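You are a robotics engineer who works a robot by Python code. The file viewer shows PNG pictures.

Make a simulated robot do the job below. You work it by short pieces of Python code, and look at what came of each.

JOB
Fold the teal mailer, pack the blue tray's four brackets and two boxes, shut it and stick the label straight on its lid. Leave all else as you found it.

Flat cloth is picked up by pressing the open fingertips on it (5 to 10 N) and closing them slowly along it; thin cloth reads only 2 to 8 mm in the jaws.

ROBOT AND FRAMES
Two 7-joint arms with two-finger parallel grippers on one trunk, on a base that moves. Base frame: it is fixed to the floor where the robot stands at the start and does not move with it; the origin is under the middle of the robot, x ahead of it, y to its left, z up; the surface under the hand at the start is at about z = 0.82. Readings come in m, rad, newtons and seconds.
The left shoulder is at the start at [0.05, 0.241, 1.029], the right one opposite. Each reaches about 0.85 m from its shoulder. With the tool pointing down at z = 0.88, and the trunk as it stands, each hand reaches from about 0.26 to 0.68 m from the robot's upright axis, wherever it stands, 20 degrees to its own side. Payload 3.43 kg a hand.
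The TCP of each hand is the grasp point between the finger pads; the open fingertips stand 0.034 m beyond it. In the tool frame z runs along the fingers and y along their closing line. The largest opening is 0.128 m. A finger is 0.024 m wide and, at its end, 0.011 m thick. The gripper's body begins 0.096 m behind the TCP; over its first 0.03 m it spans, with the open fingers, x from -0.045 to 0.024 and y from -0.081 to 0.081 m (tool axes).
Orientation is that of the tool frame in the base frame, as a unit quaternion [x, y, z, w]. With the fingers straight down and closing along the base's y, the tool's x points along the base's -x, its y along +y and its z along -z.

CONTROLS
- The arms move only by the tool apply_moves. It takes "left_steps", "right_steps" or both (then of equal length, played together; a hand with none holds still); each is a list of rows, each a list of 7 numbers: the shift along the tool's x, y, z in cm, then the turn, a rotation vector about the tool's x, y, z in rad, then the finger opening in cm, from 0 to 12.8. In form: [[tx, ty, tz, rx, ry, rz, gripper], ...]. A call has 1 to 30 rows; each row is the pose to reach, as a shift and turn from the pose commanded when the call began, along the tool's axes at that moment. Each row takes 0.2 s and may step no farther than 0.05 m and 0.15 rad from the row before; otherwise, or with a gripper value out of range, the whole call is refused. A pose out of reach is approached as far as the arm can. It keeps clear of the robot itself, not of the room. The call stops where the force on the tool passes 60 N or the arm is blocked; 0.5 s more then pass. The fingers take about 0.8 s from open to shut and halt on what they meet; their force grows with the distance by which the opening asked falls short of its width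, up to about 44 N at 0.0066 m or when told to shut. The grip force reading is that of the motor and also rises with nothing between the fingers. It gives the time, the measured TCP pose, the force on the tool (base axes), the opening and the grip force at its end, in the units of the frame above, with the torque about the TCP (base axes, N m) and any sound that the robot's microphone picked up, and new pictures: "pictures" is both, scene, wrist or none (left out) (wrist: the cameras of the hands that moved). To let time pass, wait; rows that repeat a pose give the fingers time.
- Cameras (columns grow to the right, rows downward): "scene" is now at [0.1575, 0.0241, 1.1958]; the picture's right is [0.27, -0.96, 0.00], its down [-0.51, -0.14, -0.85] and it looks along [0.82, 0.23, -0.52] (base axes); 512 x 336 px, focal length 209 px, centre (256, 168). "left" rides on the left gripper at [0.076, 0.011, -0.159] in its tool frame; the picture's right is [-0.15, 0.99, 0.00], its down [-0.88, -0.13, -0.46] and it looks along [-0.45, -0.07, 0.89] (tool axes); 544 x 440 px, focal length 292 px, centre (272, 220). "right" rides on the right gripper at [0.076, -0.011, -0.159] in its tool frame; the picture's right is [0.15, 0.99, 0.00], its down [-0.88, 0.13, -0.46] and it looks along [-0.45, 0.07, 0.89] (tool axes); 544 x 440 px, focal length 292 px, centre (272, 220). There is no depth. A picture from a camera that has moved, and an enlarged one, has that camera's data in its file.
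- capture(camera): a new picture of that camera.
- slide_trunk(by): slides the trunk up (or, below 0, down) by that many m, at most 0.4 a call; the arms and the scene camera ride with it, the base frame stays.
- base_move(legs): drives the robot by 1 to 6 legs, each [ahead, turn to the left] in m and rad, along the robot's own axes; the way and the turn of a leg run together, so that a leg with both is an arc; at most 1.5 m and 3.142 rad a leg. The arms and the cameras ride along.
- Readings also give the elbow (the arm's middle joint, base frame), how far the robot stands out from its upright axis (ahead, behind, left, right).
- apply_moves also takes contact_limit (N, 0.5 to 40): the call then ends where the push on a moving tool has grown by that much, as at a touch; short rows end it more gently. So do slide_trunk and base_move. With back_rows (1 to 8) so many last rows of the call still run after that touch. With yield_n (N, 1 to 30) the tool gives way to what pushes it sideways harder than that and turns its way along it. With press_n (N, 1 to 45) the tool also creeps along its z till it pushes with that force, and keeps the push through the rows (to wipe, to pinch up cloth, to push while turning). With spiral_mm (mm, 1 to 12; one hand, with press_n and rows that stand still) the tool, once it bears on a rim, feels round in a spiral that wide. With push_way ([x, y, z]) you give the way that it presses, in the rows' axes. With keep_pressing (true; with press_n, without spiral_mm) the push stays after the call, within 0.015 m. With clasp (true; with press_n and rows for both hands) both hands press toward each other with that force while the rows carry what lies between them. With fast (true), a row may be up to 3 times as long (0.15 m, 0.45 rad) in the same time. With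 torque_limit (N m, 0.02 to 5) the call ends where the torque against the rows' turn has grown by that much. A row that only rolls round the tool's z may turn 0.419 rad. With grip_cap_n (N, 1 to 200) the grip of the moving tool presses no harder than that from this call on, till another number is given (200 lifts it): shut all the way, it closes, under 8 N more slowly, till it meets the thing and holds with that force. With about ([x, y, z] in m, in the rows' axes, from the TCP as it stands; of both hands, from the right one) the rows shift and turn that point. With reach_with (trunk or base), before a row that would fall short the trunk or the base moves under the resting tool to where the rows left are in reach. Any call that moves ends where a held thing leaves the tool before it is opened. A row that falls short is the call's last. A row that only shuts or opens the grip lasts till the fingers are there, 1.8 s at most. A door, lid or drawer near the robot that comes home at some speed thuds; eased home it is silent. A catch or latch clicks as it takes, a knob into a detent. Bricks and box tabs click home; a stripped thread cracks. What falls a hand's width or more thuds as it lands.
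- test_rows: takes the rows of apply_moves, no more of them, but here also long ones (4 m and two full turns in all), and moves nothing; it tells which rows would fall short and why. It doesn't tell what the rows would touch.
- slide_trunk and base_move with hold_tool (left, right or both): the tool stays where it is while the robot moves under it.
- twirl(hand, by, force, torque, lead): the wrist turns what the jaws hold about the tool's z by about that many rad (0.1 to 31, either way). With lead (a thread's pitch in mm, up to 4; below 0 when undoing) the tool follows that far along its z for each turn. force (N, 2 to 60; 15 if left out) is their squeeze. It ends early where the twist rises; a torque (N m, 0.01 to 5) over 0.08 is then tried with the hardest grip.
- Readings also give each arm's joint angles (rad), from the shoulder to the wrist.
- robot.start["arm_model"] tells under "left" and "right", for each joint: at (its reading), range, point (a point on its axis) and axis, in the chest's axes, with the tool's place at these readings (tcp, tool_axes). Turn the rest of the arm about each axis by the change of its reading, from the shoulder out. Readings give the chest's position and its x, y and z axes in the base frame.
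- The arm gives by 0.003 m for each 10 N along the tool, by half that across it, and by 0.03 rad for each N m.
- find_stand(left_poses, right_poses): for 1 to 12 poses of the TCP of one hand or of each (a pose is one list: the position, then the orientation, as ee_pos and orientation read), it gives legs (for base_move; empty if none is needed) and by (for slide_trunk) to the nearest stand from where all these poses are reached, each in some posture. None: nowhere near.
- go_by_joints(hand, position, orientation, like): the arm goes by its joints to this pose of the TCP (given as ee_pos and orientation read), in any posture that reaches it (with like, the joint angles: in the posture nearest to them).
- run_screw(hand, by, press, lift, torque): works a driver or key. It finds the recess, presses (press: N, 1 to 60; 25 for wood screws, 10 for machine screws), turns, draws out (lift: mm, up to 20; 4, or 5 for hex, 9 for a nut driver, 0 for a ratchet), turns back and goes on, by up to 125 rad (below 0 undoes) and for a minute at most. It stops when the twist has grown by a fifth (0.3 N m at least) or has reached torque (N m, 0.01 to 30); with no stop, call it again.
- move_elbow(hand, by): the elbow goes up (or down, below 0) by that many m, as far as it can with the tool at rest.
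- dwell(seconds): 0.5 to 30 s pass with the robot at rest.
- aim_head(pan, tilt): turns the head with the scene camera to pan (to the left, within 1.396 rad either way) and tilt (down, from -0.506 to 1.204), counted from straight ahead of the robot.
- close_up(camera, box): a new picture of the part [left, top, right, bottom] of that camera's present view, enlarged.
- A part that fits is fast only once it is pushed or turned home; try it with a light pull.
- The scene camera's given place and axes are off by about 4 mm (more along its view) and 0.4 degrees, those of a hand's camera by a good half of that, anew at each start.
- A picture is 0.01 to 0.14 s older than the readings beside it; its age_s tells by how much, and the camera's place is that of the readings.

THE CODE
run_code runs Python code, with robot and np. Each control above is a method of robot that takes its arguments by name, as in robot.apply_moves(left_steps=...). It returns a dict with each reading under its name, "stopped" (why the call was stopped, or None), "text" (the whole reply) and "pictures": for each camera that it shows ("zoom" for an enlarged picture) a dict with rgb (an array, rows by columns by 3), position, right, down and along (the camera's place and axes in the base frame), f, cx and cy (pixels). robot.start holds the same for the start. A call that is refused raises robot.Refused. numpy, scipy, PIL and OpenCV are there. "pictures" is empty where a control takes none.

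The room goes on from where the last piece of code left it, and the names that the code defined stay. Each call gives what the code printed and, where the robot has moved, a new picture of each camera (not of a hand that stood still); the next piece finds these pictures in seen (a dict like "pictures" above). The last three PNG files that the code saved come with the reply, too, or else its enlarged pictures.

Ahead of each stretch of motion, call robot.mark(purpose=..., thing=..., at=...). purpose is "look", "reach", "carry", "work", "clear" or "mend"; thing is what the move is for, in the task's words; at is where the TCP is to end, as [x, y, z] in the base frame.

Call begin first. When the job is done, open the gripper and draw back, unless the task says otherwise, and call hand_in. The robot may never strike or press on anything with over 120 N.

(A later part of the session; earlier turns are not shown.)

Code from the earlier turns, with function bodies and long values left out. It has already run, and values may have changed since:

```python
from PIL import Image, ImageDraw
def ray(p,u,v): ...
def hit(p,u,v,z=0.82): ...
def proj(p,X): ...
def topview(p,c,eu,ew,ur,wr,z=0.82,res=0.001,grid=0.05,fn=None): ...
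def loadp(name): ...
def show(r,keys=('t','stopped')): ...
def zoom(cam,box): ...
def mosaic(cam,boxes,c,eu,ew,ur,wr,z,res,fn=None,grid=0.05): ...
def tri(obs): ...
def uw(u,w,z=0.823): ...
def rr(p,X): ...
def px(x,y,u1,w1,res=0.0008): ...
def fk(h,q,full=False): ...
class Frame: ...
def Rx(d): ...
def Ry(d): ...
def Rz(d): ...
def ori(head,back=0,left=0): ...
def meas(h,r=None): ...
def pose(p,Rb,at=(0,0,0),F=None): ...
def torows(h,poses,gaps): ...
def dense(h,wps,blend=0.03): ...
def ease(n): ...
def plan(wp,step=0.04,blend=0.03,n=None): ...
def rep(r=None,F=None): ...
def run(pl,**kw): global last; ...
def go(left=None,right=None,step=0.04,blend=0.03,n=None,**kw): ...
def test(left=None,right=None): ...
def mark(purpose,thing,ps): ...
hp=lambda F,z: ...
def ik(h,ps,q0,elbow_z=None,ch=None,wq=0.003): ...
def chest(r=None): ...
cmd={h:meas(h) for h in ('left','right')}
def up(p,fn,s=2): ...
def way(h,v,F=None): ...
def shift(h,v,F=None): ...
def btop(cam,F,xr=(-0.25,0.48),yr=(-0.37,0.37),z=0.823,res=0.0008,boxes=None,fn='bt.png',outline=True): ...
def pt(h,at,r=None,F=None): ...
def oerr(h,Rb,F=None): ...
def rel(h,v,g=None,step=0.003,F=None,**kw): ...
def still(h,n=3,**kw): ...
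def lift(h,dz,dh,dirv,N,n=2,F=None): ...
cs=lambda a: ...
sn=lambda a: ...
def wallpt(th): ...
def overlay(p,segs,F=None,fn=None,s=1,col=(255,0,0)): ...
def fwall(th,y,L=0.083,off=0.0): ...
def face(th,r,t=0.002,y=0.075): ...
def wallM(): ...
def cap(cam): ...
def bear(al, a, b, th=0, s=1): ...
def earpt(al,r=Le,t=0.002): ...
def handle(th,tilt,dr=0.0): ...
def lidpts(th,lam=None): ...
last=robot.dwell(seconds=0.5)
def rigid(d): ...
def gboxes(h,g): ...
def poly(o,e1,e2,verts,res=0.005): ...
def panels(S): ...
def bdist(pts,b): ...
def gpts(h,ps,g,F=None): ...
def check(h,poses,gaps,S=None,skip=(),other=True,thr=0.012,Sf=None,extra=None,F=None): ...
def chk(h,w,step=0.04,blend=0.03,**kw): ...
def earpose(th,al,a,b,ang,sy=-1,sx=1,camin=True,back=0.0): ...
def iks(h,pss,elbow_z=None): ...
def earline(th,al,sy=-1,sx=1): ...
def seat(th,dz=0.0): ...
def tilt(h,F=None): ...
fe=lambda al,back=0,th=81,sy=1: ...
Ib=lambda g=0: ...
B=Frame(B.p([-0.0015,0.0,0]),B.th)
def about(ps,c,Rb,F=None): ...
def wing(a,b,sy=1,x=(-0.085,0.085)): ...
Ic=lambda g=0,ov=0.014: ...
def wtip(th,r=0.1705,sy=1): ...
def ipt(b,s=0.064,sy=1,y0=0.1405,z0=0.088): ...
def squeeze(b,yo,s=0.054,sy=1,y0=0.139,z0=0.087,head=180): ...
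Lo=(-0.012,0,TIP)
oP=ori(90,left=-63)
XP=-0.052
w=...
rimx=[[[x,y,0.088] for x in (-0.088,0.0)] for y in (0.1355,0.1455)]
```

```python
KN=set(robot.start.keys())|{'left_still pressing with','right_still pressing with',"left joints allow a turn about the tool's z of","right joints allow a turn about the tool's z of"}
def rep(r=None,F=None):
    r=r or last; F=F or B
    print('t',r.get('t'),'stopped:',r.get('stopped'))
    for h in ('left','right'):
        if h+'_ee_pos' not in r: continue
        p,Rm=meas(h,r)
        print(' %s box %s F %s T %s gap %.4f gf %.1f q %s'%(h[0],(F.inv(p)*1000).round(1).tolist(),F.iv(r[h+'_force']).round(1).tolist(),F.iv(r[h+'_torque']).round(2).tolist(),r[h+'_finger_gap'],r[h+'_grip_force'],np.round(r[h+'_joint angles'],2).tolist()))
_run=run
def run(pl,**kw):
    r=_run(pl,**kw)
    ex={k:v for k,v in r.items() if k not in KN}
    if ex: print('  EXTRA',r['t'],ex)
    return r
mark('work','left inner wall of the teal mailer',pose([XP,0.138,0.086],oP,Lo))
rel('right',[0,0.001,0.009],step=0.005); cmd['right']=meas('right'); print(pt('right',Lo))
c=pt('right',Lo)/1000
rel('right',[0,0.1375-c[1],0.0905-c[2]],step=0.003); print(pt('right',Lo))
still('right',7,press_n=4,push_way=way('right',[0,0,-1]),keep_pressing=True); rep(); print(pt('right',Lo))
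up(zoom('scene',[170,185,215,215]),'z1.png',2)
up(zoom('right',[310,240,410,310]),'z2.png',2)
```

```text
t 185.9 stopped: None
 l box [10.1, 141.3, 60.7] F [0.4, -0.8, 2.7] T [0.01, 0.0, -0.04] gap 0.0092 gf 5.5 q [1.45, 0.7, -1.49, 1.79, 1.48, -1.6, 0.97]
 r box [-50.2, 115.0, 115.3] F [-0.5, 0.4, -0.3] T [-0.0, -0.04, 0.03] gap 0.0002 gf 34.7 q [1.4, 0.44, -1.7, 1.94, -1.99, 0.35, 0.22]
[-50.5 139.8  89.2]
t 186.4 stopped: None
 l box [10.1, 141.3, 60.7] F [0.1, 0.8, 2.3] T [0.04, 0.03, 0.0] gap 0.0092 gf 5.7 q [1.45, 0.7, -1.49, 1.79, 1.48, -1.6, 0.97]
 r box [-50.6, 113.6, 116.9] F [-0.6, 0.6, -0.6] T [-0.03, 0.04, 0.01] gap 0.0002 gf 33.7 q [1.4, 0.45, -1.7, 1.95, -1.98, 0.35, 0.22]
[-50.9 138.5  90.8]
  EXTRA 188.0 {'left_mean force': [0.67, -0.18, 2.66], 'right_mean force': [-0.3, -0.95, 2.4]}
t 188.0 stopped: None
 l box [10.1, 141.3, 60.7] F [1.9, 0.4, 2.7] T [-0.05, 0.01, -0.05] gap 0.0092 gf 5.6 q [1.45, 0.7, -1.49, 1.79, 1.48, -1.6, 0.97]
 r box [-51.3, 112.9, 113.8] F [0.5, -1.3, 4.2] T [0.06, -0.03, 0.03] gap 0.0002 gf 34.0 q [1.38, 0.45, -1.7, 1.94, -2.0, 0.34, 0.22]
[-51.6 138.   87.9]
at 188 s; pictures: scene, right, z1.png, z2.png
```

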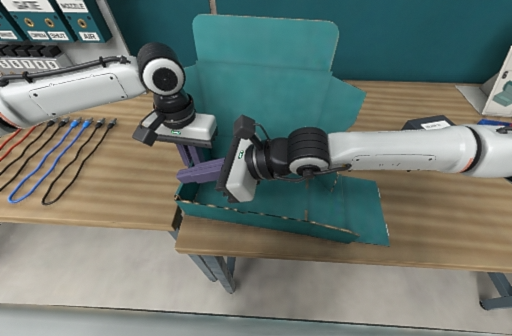

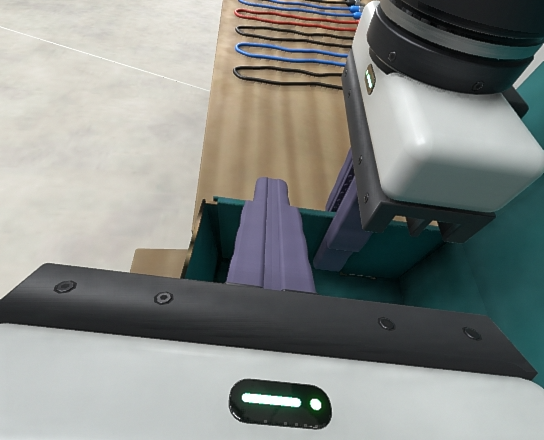

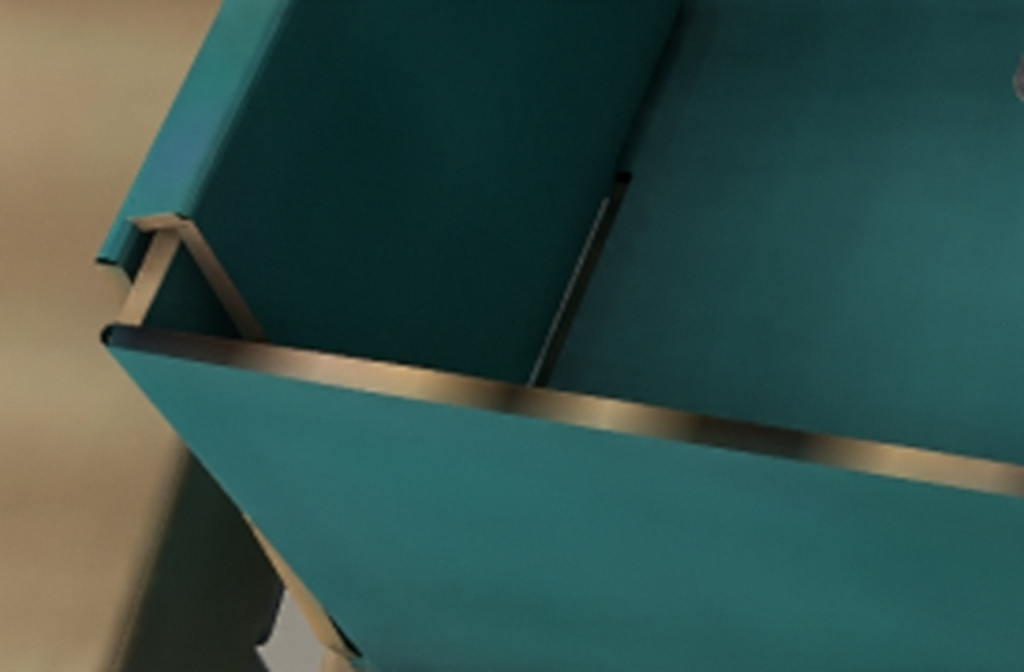

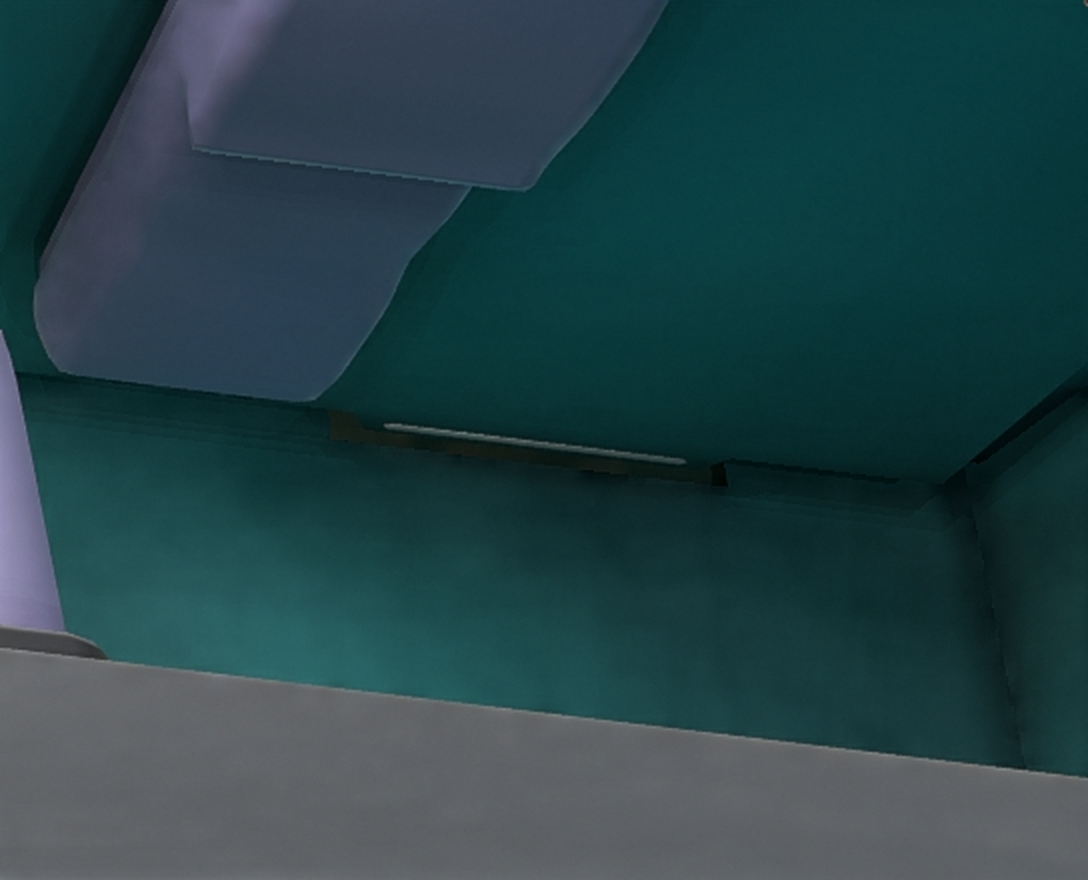

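```python
KN|={'left_mean force','right_mean force'}
cmd['left']=meas('left')
ps=[shift('left',[0,-0.001,0]),shift('left',[0,-0.002,0]),shift('left',[0,-0.002,0]),shift('left',[0,-0.002,0])]
run({'left':(ps,[1.25,1.4,1.4,1.4])},grip_cap_n=200); rep(); print(pt('right',Lo))
up(zoom('scene',[170,185,215,215]),'z1.png',2)
up(zoom('right',[310,240,410,310]),'z2.png',2)
```

```text
t 190.1 stopped: None
 l box [12.1, 140.3, 60.6] F [0.4, -1.3, -1.4] T [-0.07, -0.0, 0.04] gap 0.0140 gf 1.0 q [1.45, 0.69, -1.49, 1.79, 1.48, -1.6, 0.97]
 r box [-51.5, 113.4, 114.0] F [-0.1, 0.8, 4.8] T [0.11, 0.01, -0.03] gap 0.0002 gf 34.4 q [1.38, 0.45, -1.7, 1.94, -2.0, 0.34, 0.22]
[-51.8 138.5  88.1]
at 190 s; pictures: scene, left, z1.png, z2.png
```

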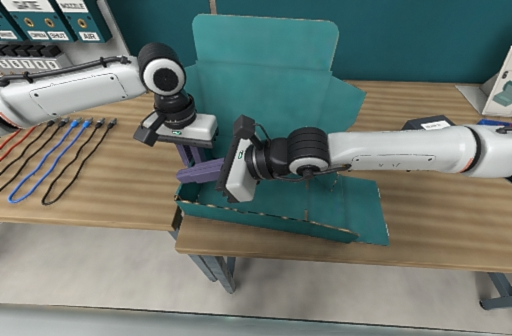

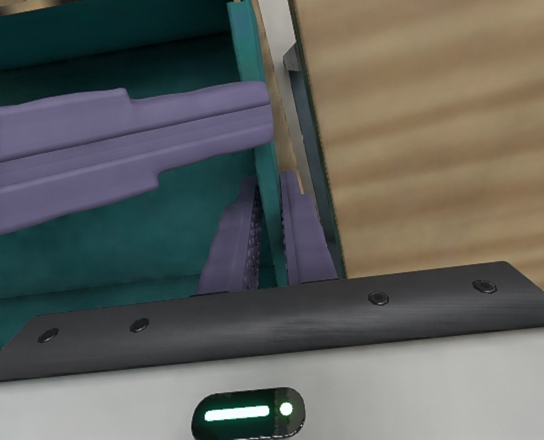

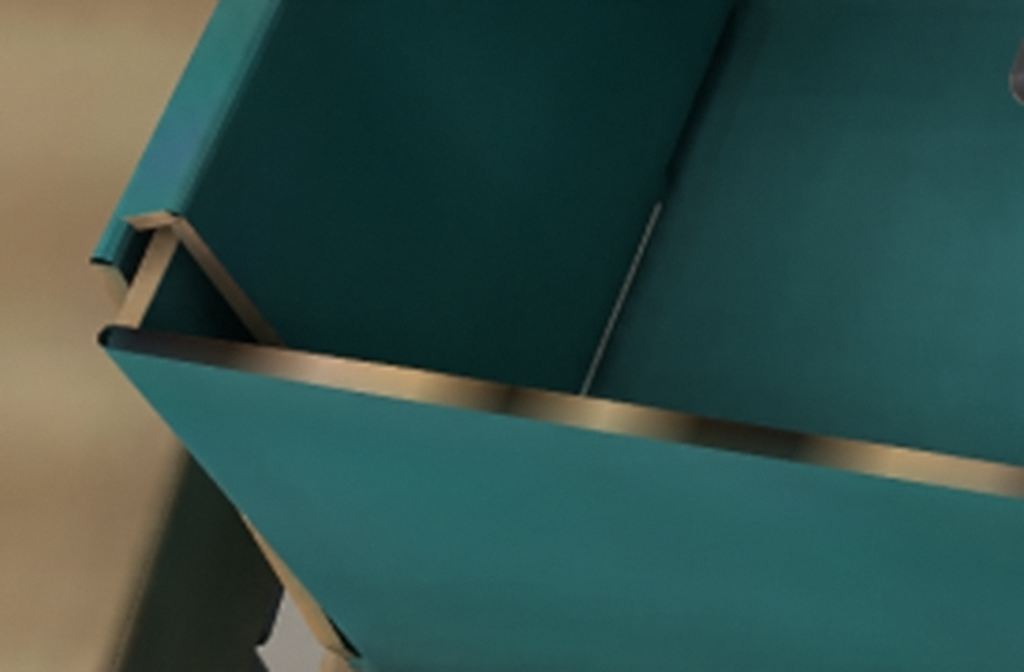

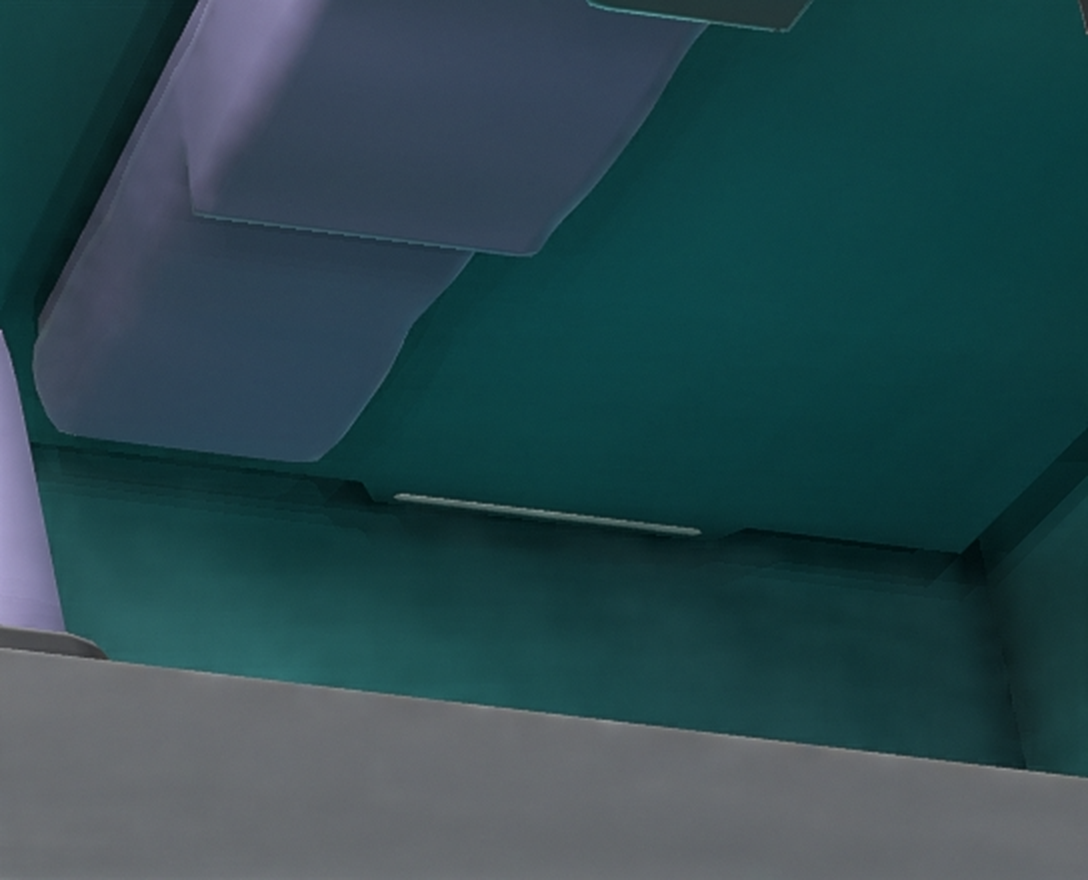

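```python
cmd['right']=meas('right')
still('right',8,press_n=22,push_way=way('right',[0,0,-1]),keep_pressing=True); rep(); print(pt('right',Lo))
up(zoom('scene',[170,185,215,215]),'z1.png',2)
up(zoom('right',[310,240,410,310]),'z2.png',2)
```

```text
t 191.9 stopped: None
 l box [11.6, 140.4, 61.1] F [0.5, 0.9, 0.4] T [-0.06, 0.04, 0.03] gap 0.0142 gf 1.8 q [1.45, 0.69, -1.49, 1.79, 1.48, -1.6, 0.97]
 r box [-51.0, 112.7, 110.4] F [0.7, -3.9, 20.7] T [0.45, -0.03, -0.02] gap 0.0002 gf 34.2 q [1.35, 0.46, -1.7, 1.94, -2.02, 0.31, 0.21]
[-51.1 138.5  85.2]
at 192 s; pictures: scene, z1.png, z2.png
```

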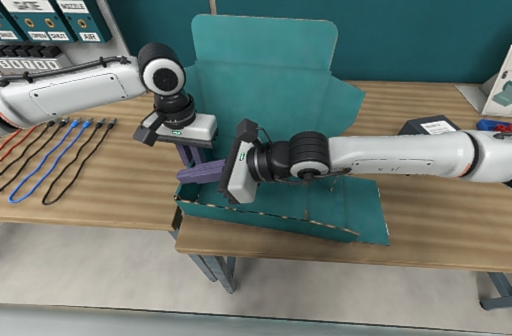

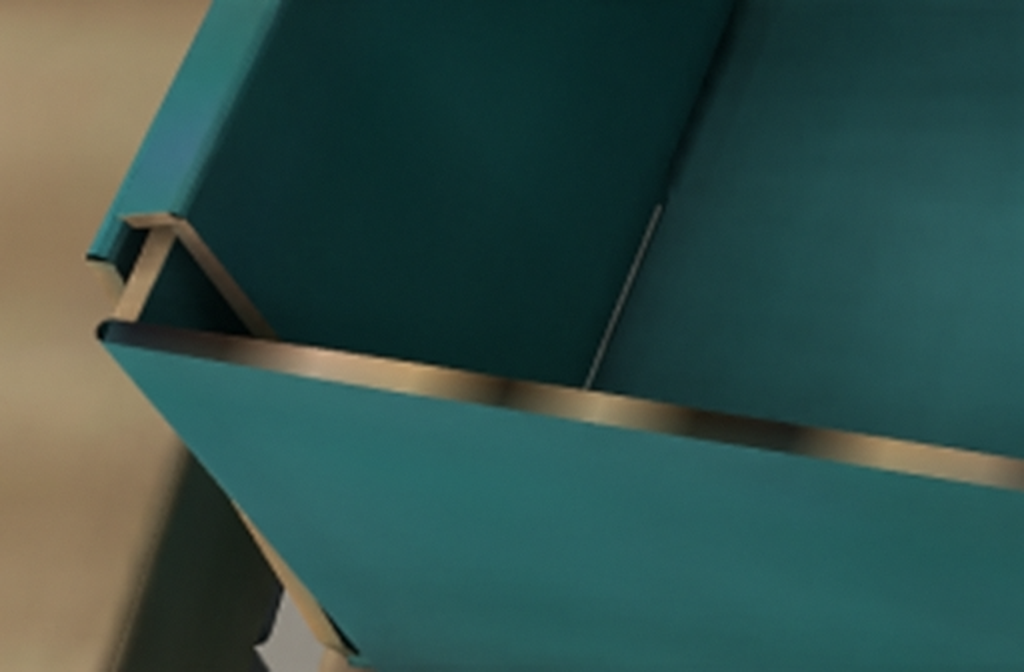

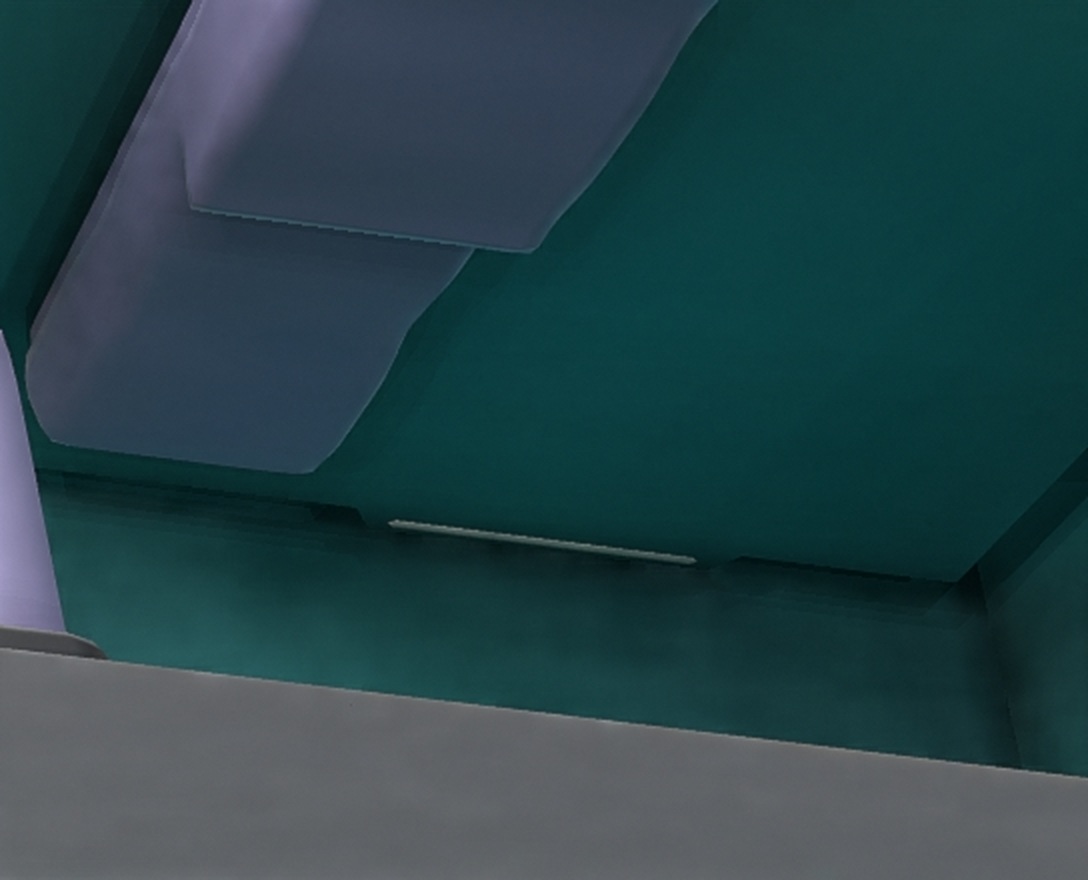

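```python
cmd['left']=meas('left')
run({'left':([shift('left',[0,0.001,0])]*3,[1.05]*3)}); rep(); print(pt('right',Lo))
up(zoom('right',[310,240,410,310]),'z1.png',2)
run({'left':([shift('left',[0,0.0005,0])]*3,[0.7]*3)}); rep(); print(pt('right',Lo))
up(zoom('right',[310,240,410,310]),'z2.png',2)
up(zoom('scene',[170,185,215,215]),'z3.png',2)
```

```text
t 192.7 stopped: None
 l box [11.2, 140.2, 60.7] F [-0.2, 2.3, 1.1] T [-0.09, 0.08, -0.02] gap 0.0104 gf 7.5 q [1.45, 0.7, -1.48, 1.79, 1.48, -1.59, 0.96]
 r box [-51.0, 112.4, 110.2] F [-0.1, -5.2, 20.4] T [0.45, 0.01, -0.02] gap 0.0002 gf 33.9 q [1.35, 0.46, -1.7, 1.94, -2.02, 0.31, 0.21]
[-51.2 138.2  85. ]
t 193.8 stopped: None
 l box [10.6, 142.5, 60.7] F [1.8, 6.0, 0.4] T [-0.33, 0.06, -0.07] gap 0.0090 gf 17.1 q [1.45, 0.7, -1.48, 1.79, 1.48, -1.59, 0.96]
 r box [-49.2, 110.7, 107.4] F [-1.5, -11.5, 18.7] T [0.3, -0.02, 0.02] gap 0.0002 gf 34.0 q [1.35, 0.46, -1.7, 1.94, -2.01, 0.31, 0.2]
[-49.4 136.3  82. ]
at 194 s; pictures: scene, right, left, z1.png, z2.png, z3.png
```

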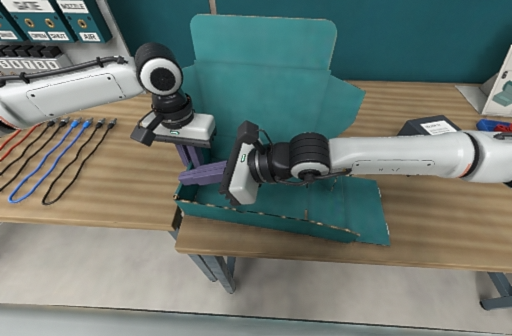

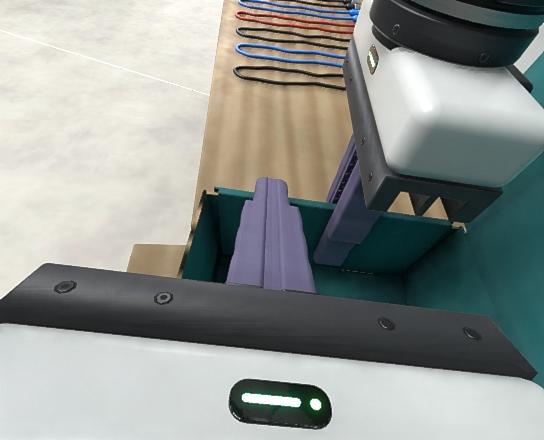

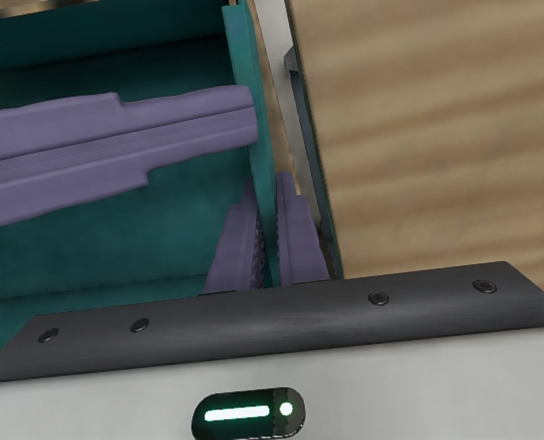

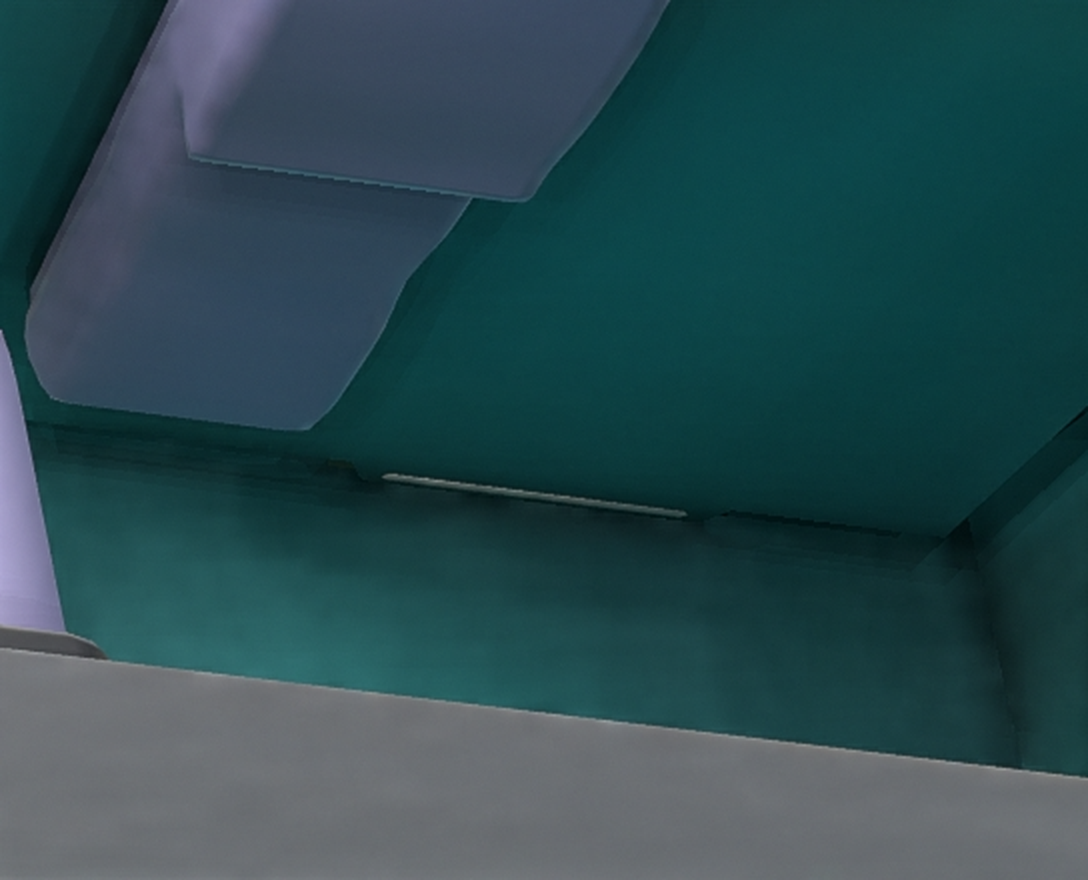

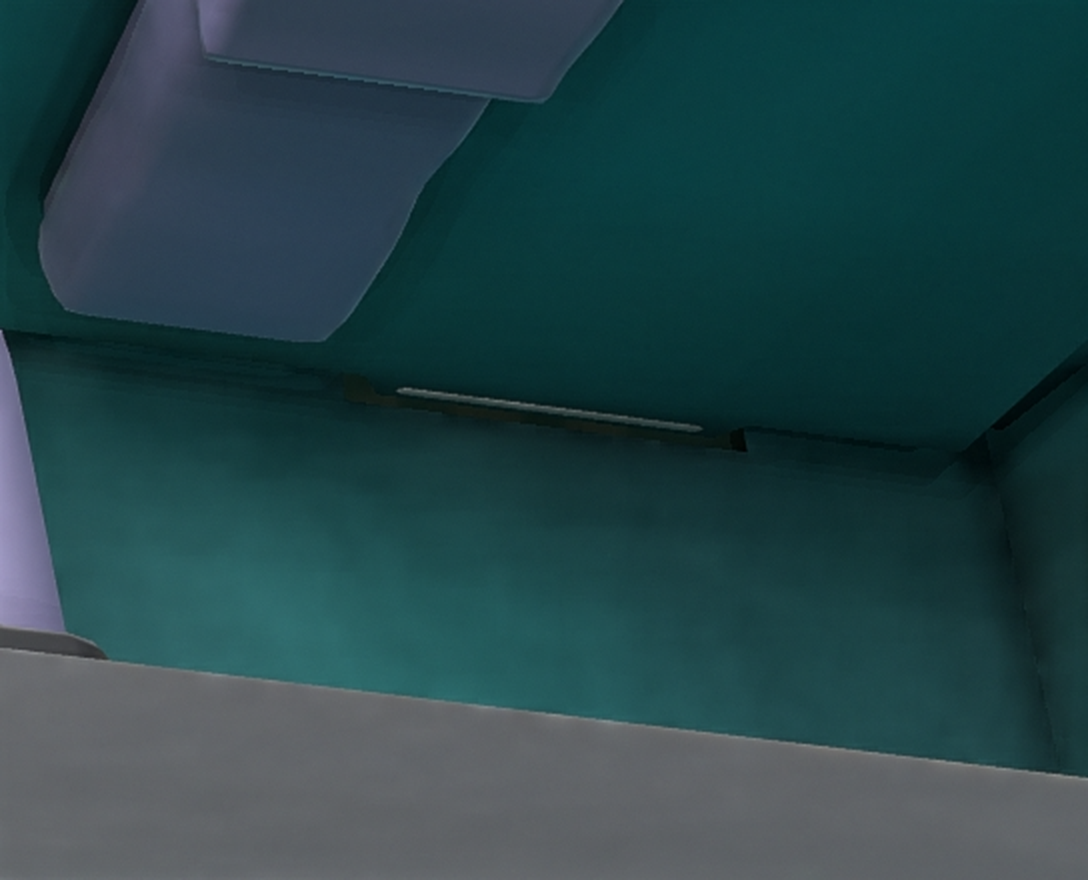

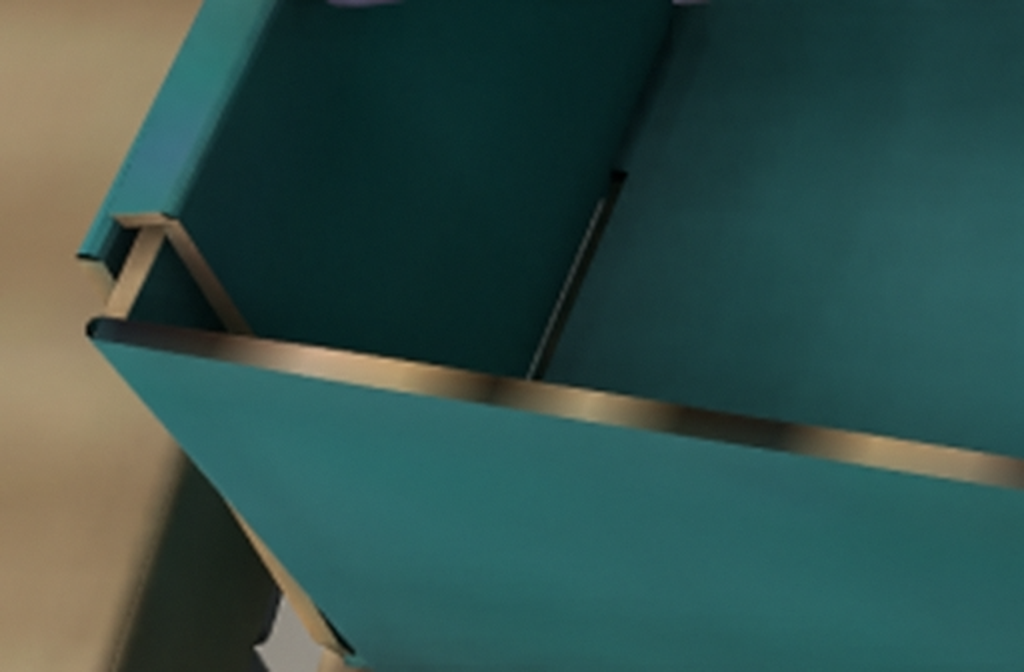

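```python
cmd['left']=meas('left'); cmd['right']=meas('right')
for yaw,lean,xp in ((35,52,-0.05),(35,58,-0.048),(45,50,-0.045),(45,45,-0.045)):
    o=Rz(-yaw)@ori(90,left=-lean); ps=pose([xp,0.138,0.085],o,Lo)
    print(yaw,lean,o[:,2].round(2)); check('right',[ps],[0],thr=0.04,skip=('eFL','iL','oL')); iks('right',[ps]); 
    r=robot.test_rows(right_steps=torows('right',[(ps[0]+np.array([0,0,0.02]),ps[1])],[0])); print(r['text'])
```

```text
35 52 [ 0.45  0.65 -0.62]
right 1 rows; near: {'F/f-': (0.036, 0), 'F/F-': (0.0322, 0), 'other/f+': (0.0315, 0), 'other/body': (0.037, 0)}
   [ 1.25  0.14 -1.54  2.1  -2.67  1.3   1.15] 0.0 0.0 [ 0.34 -0.27 -0.1 ]
every row is in reach
35 58 [ 0.49  0.69 -0.53]
right 1 rows; near: {'F/f-': (0.035, 0), 'F/F-': (0.0309, 0), 'other/f+': (0.031, 0), 'other/f-': (0.0397, 0)}
   [ 1.38  0.17 -1.72  2.14 -2.81  1.2   1.38] 0.0001 0.001 [ 0.35 -0.27 -0.06]
every row is in reach
45 50 [ 0.54  0.54 -0.64]
right 1 rows; near: {'F/f-': (0.0391, 0), 'F/F-': (0.0357, 0), 'other/f+': (0.0253, 0), 'other/f-': (0.0329, 0), 'other/F+': (0.0397, 0), 'other/body': (0.0323, 0), 'other/cam': (0.0375, 0)}
   [ 1.3   0.03 -1.56  2.04 -2.66  1.47  1.33] 0.0 0.0 [ 0.35 -0.23 -0.08]
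every row is in reach
45 45 [ 0.5   0.5  -0.71]
right 1 rows; near: {'F/F-': (0.0382, 0), 'other/f+': (0.0241, 0), 'other/f-': (0.0316, 0), 'other/F+': (0.0373, 0), 'other/F-': (0.0351, 0), 'other/body': (0.021, 0), 'other/cam': (0.0262, 0)}
   [ 1.43  0.01 -1.59  1.99 -2.47  1.42  1.36] 0.0 0.0 [ 0.36 -0.22 -0.05]
every row is in reach
at 194 s; pictures: scene
```

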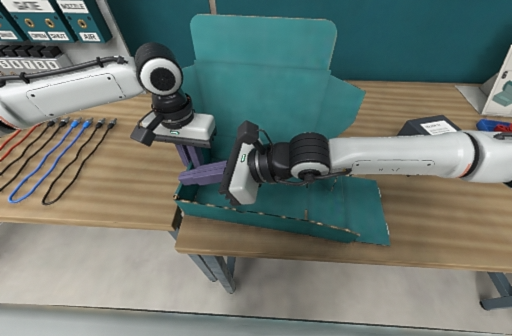

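```python
oP2=Rz(-45)@ori(90,left=-47); XP=-0.045
mark('mend','left inner wall of the teal mailer',pose([XP,0.137,0.083],oP2,Lo))
rel('right',[0,-0.003,0.026],step=0.013); cmd['right']=meas('right'); cmd['left']=meas('left'); print(pt('right',Lo))
run({'left':([shift('left',[0,0.0,0])]*2,[0]*2)},grip_cap_n=7)
go(right=[(pose([XP,0.1365,0.096],oP2,Lo),0)],step=0.04); print(pt('right',Lo))
c=pt('right',Lo)/1000
rel('right',[0,0.1368-c[1],-0.015],step=0.002,contact_limit=3); print(pt('right',Lo))
mark('work','left inner wall of the teal mailer',pose([XP,0.137,0.083],oP2,Lo))
for N in (18,30,42):
    still('right',6,press_n=N,push_way=way('right',[0,0,-1]),keep_pressing=True); rep(); print(pt('right',Lo))
    if any('sound' in k for k in last): break
up(zoom('scene',[170,185,215,215]),'z3.png',2)
```

```text
t 194.9 stopped: None
 l box [11.5, 140.4, 61.6] F [-0.2, 0.4, 2.9] T [0.01, 0.16, -0.08] gap 0.0090 gf 17.4 q [1.45, 0.7, -1.49, 1.8, 1.48, -1.6, 0.97]
 r box [-48.4, 112.3, 119.6] F [0.1, 0.7, 0.6] T [-0.02, -0.04, 0.01] gap 0.0002 gf 34.3 q [1.39, 0.45, -1.68, 1.96, -1.97, 0.36, 0.21]
[-48.7 137.2  93.5]
t 197.7 stopped: None
 l box [11.5, 140.3, 61.6] F [-0.4, 0.3, 2.5] T [0.06, 0.05, -0.04] gap 0.0090 gf 18.0 q [1.45, 0.7, -1.49, 1.8, 1.48, -1.6, 0.97]
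 r box [-58.6, 122.1, 128.2] F [-0.8, 0.5, 0.3] T [0.02, 0.02, 0.02] gap 0.0002 gf 33.8 q [1.25, 0.01, -1.46, 2.04, -2.61, 1.56, 1.22]
[-46.5 133.9  96.4]
  EXTRA 199.8 {'stopped in row 8 (right hand)': "the force on the tool changed by as much as was asked; the commanded pose now lies on the row's line, as far along as the tool got"}
t 199.8 stopped: stopped in row 8 (right hand): the force on the tool changed by as much as was asked; the commanded pose now lies on the row's line, as far along as the tool got
 l box [11.5, 140.3, 61.6] F [0.3, -0.1, 0.2] T [0.04, -0.0, -0.06] gap 0.0090 gf 17.6 q [1.45, 0.7, -1.48, 1.8, 1.48, -1.6, 0.97]
 r box [-57.7, 125.9, 119.4] F [0.3, -0.9, 0.9] T [0.03, -0.03, 0.02] gap 0.0002 gf 33.8 q [1.23, 0.01, -1.47, 2.02, -2.63, 1.54, 1.23]
[-45.7 137.8  87.6]
t 201.2 stopped: None
 l box [11.5, 140.3, 61.6] F [2.6, 0.3, -0.4] T [0.08, 0.02, -0.06] gap 0.0090 gf 17.5 q [1.45, 0.7, -1.49, 1.79, 1.48, -1.6, 0.96]
 r box [-60.6, 125.5, 119.3] F [-0.1, -0.7, 18.4] T [0.18, -0.22, -0.01] gap 0.0002 gf 33.8 q [1.22, 0.01, -1.49, 2.04, -2.67, 1.53, 1.24]
[-48.1 138.   87.9]
t 202.6 stopped: None
 l box [11.5, 140.4, 61.6] F [2.6, 1.3, 0.5] T [0.08, 0.02, -0.1] gap 0.0090 gf 17.5 q [1.45, 0.7, -1.49, 1.79, 1.48, -1.6, 0.96]
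 r box [-60.9, 125.4, 118.9] F [-0.4, -3.9, 28.5] T [0.27, -0.36, -0.03] gap 0.0002 gf 34.2 q [1.22, 0.02, -1.5, 2.04, -2.69, 1.52, 1.24]
[-48.1 138.3  87.7]
t 204.0 stopped: None
 l box [11.5, 140.4, 61.5] F [3.8, 3.3, -0.8] T [-0.05, 0.12, -0.1] gap 0.0091 gf 19.0 q [1.45, 0.7, -1.49, 1.79, 1.48, -1.6, 0.96]
 r box [-58.7, 125.1, 117.2] F [-1.4, -6.1, 41.3] T [0.43, -0.49, -0.05] gap 0.0002 gf 34.6 q [1.21, 0.02, -1.51, 2.05, -2.72, 1.52, 1.25]
[-45.5 138.3  86.3]
at 204 s; pictures: scene, right, z3.png
```

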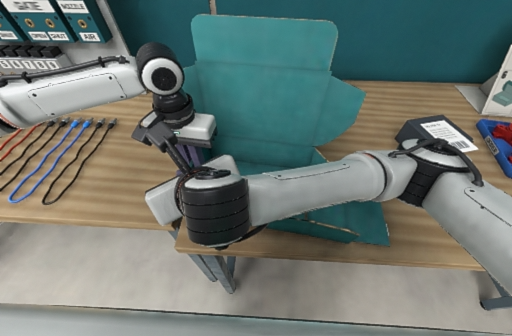

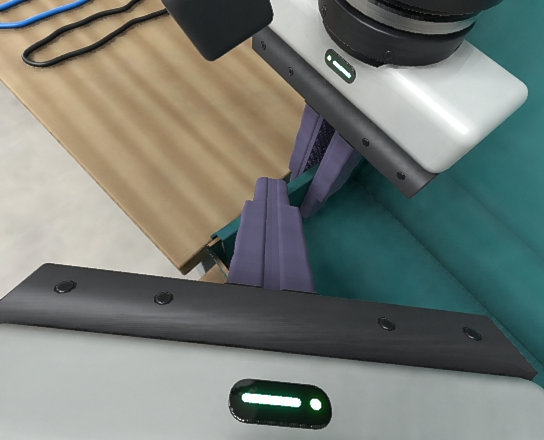

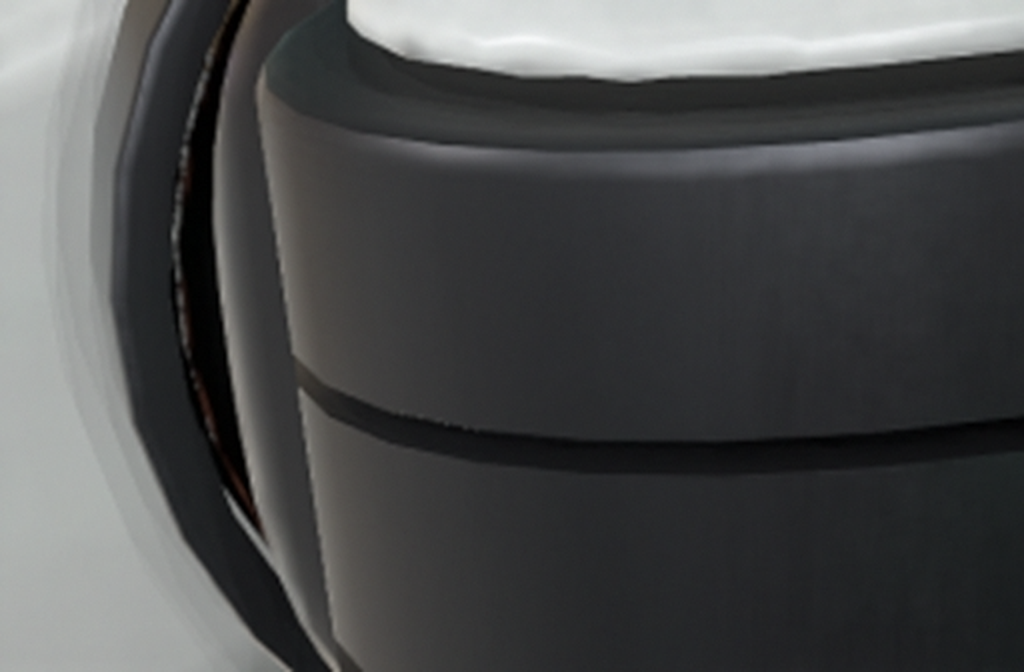

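```python
print(last['text'])
def run(pl,**kw):
    r=_run(pl,**kw); LOG.append(r['text']); extra(r); return r
LOG=[]
def extra(r):
    for l in r['text'].split('\n'):
        k=l.split(':')[0]
        if l.strip() and k not in KN and not k.startswith('stopped in row'): print('  EXTRA',r.get('t'),l)
up(zoom('right',[190,215,260,275]),'z1.png',2)
up(zoom('right',[290,170,390,250]),'z2.png',2)
Image.fromarray(cap('left')['rgb']).save('z3.png')
```

```text
t: 204.0
left_ee_pos: [0.853, 0.4645, 0.8815]
left_orientation: [0.253, 0.967, 0.0, 0.0]
left_force: [4.9, 1.0, -0.8]
left_mean force: [5.03, 0.35, -0.06]
left_torque: [0.02, 0.13, -0.1]
left_finger_gap: 0.0091
left_grip_force: 19.0
left_joint angles: [1.45, 0.698, -1.487, 1.789, 1.484, -1.595, 0.962]
left_elbow: [0.8041, 0.7612, 1.111]
right_ee_pos: [0.7844, 0.4857, 0.9372]
right_orientation: [0.896, 0.122, 0.423, -0.058]
right_force: [-4.2, -4.6, 41.3]
right_mean force: [-3.79, -3.76, 38.86]
right_still pressing with: 42
right_torque: [0.13, -0.64, -0.05]
right_finger_gap: 0.0002
right_grip_force: 34.6
right_joint angles: [1.21, 0.024, -1.506, 2.047, -2.717, 1.517, 1.25]
right_elbow: [0.5985, 0.1425, 1.0293]
right joints allow a turn about the tool's z of: [1.92, -2.967]
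trunk travel left (down, up): [-0.309, 0.092]
robot x, y, heading: [0.3673, 0.4843, -0.384]
stands out: [0.501, 0.28, 0.486, 0.296]
chest position: [0.3651, 0.4813, 1.1382]
chest axes: [[0.9263, -0.3768, 0.0023], [0.3768, 0.9263, 0.0014], [-0.0026, -0.0005, 1.0]]
head pan, tilt: [0.049, 0.901]
at 204 s; pictures: z1.png, z2.png, z3.png
```

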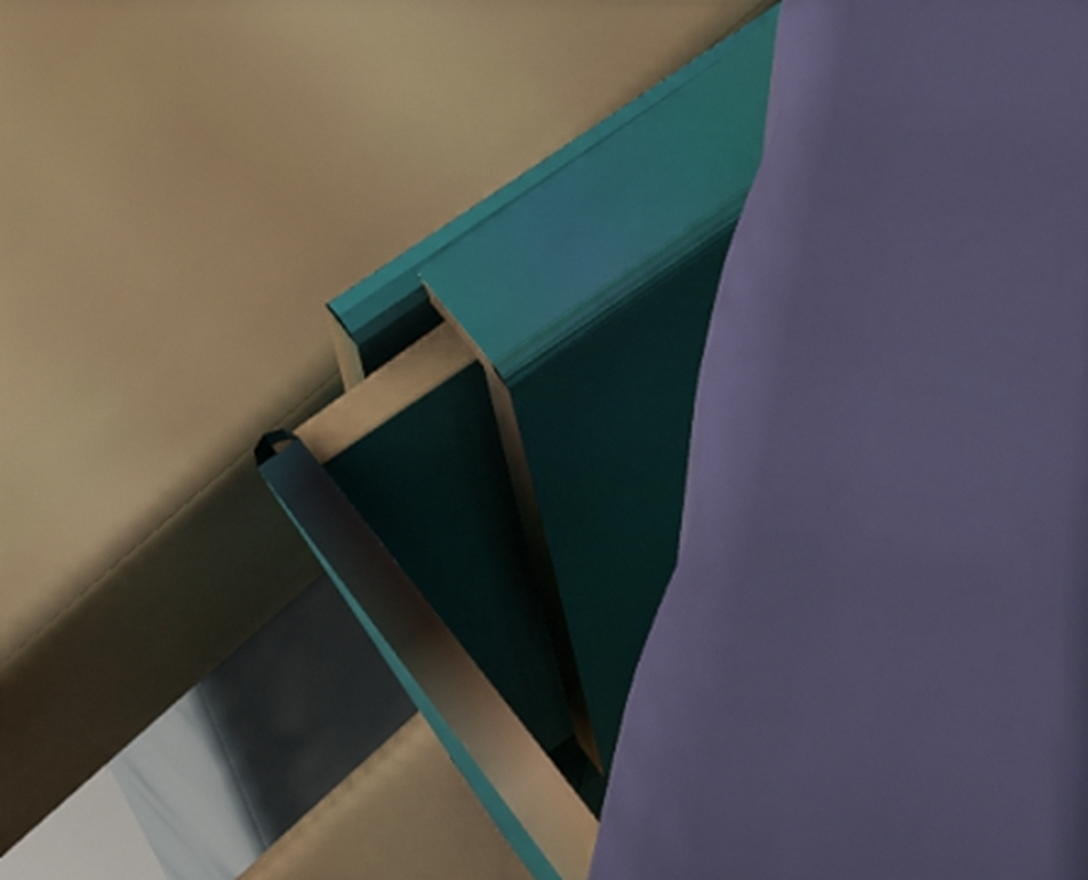

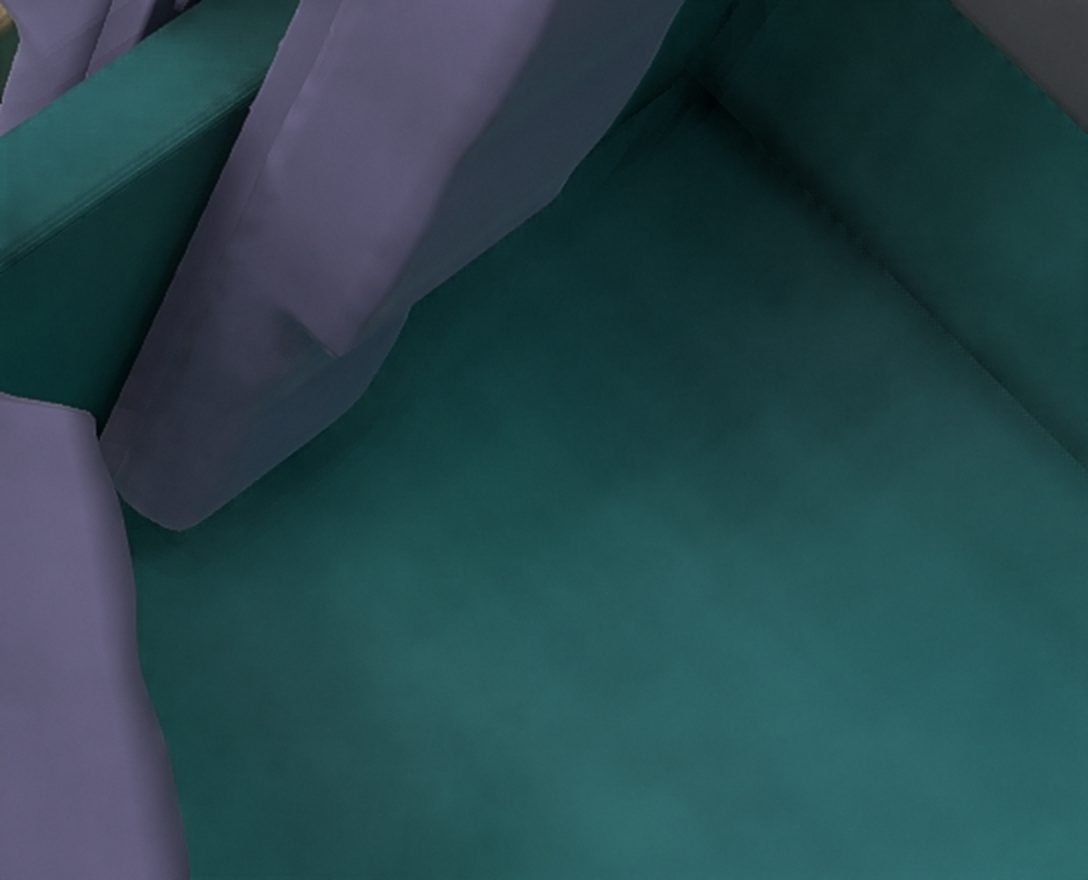

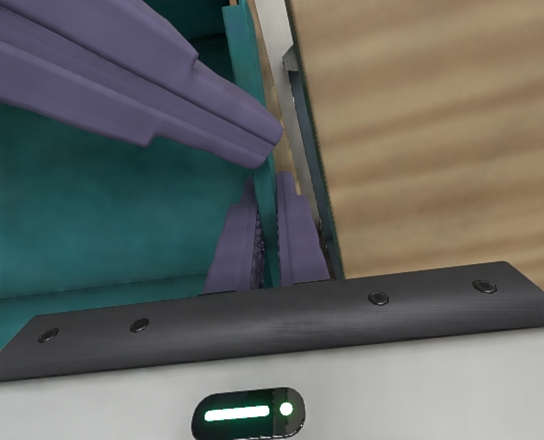

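```python
cmd['left']=meas('left')
run({'left':([shift('left',[0,-0.001,0])]*4,[1.3]*4)},grip_cap_n=200); rep(); print(pt('right',Lo))
up(zoom('right',[190,215,260,275]),'z1.png',2)
up(zoom('right',[290,170,390,250]),'z2.png',2)
```

```text
t 205.3 stopped: None
 l box [8.6, 139.6, 61.1] F [-0.3, 2.1, -1.0] T [-0.05, -0.03, -0.01] gap 0.0135 gf 0.1 q [1.45, 0.7, -1.48, 1.8, 1.48, -1.6, 0.97]
 r box [-59.6, 124.8, 116.4] F [-2.1, -6.1, 40.4] T [0.41, -0.46, -0.08] gap 0.0002 gf 34.0 q [1.21, 0.02, -1.51, 2.05, -2.72, 1.52, 1.25]
[-46.5 138.   85.5]
at 205 s; pictures: scene, left, z1.png, z2.png
```

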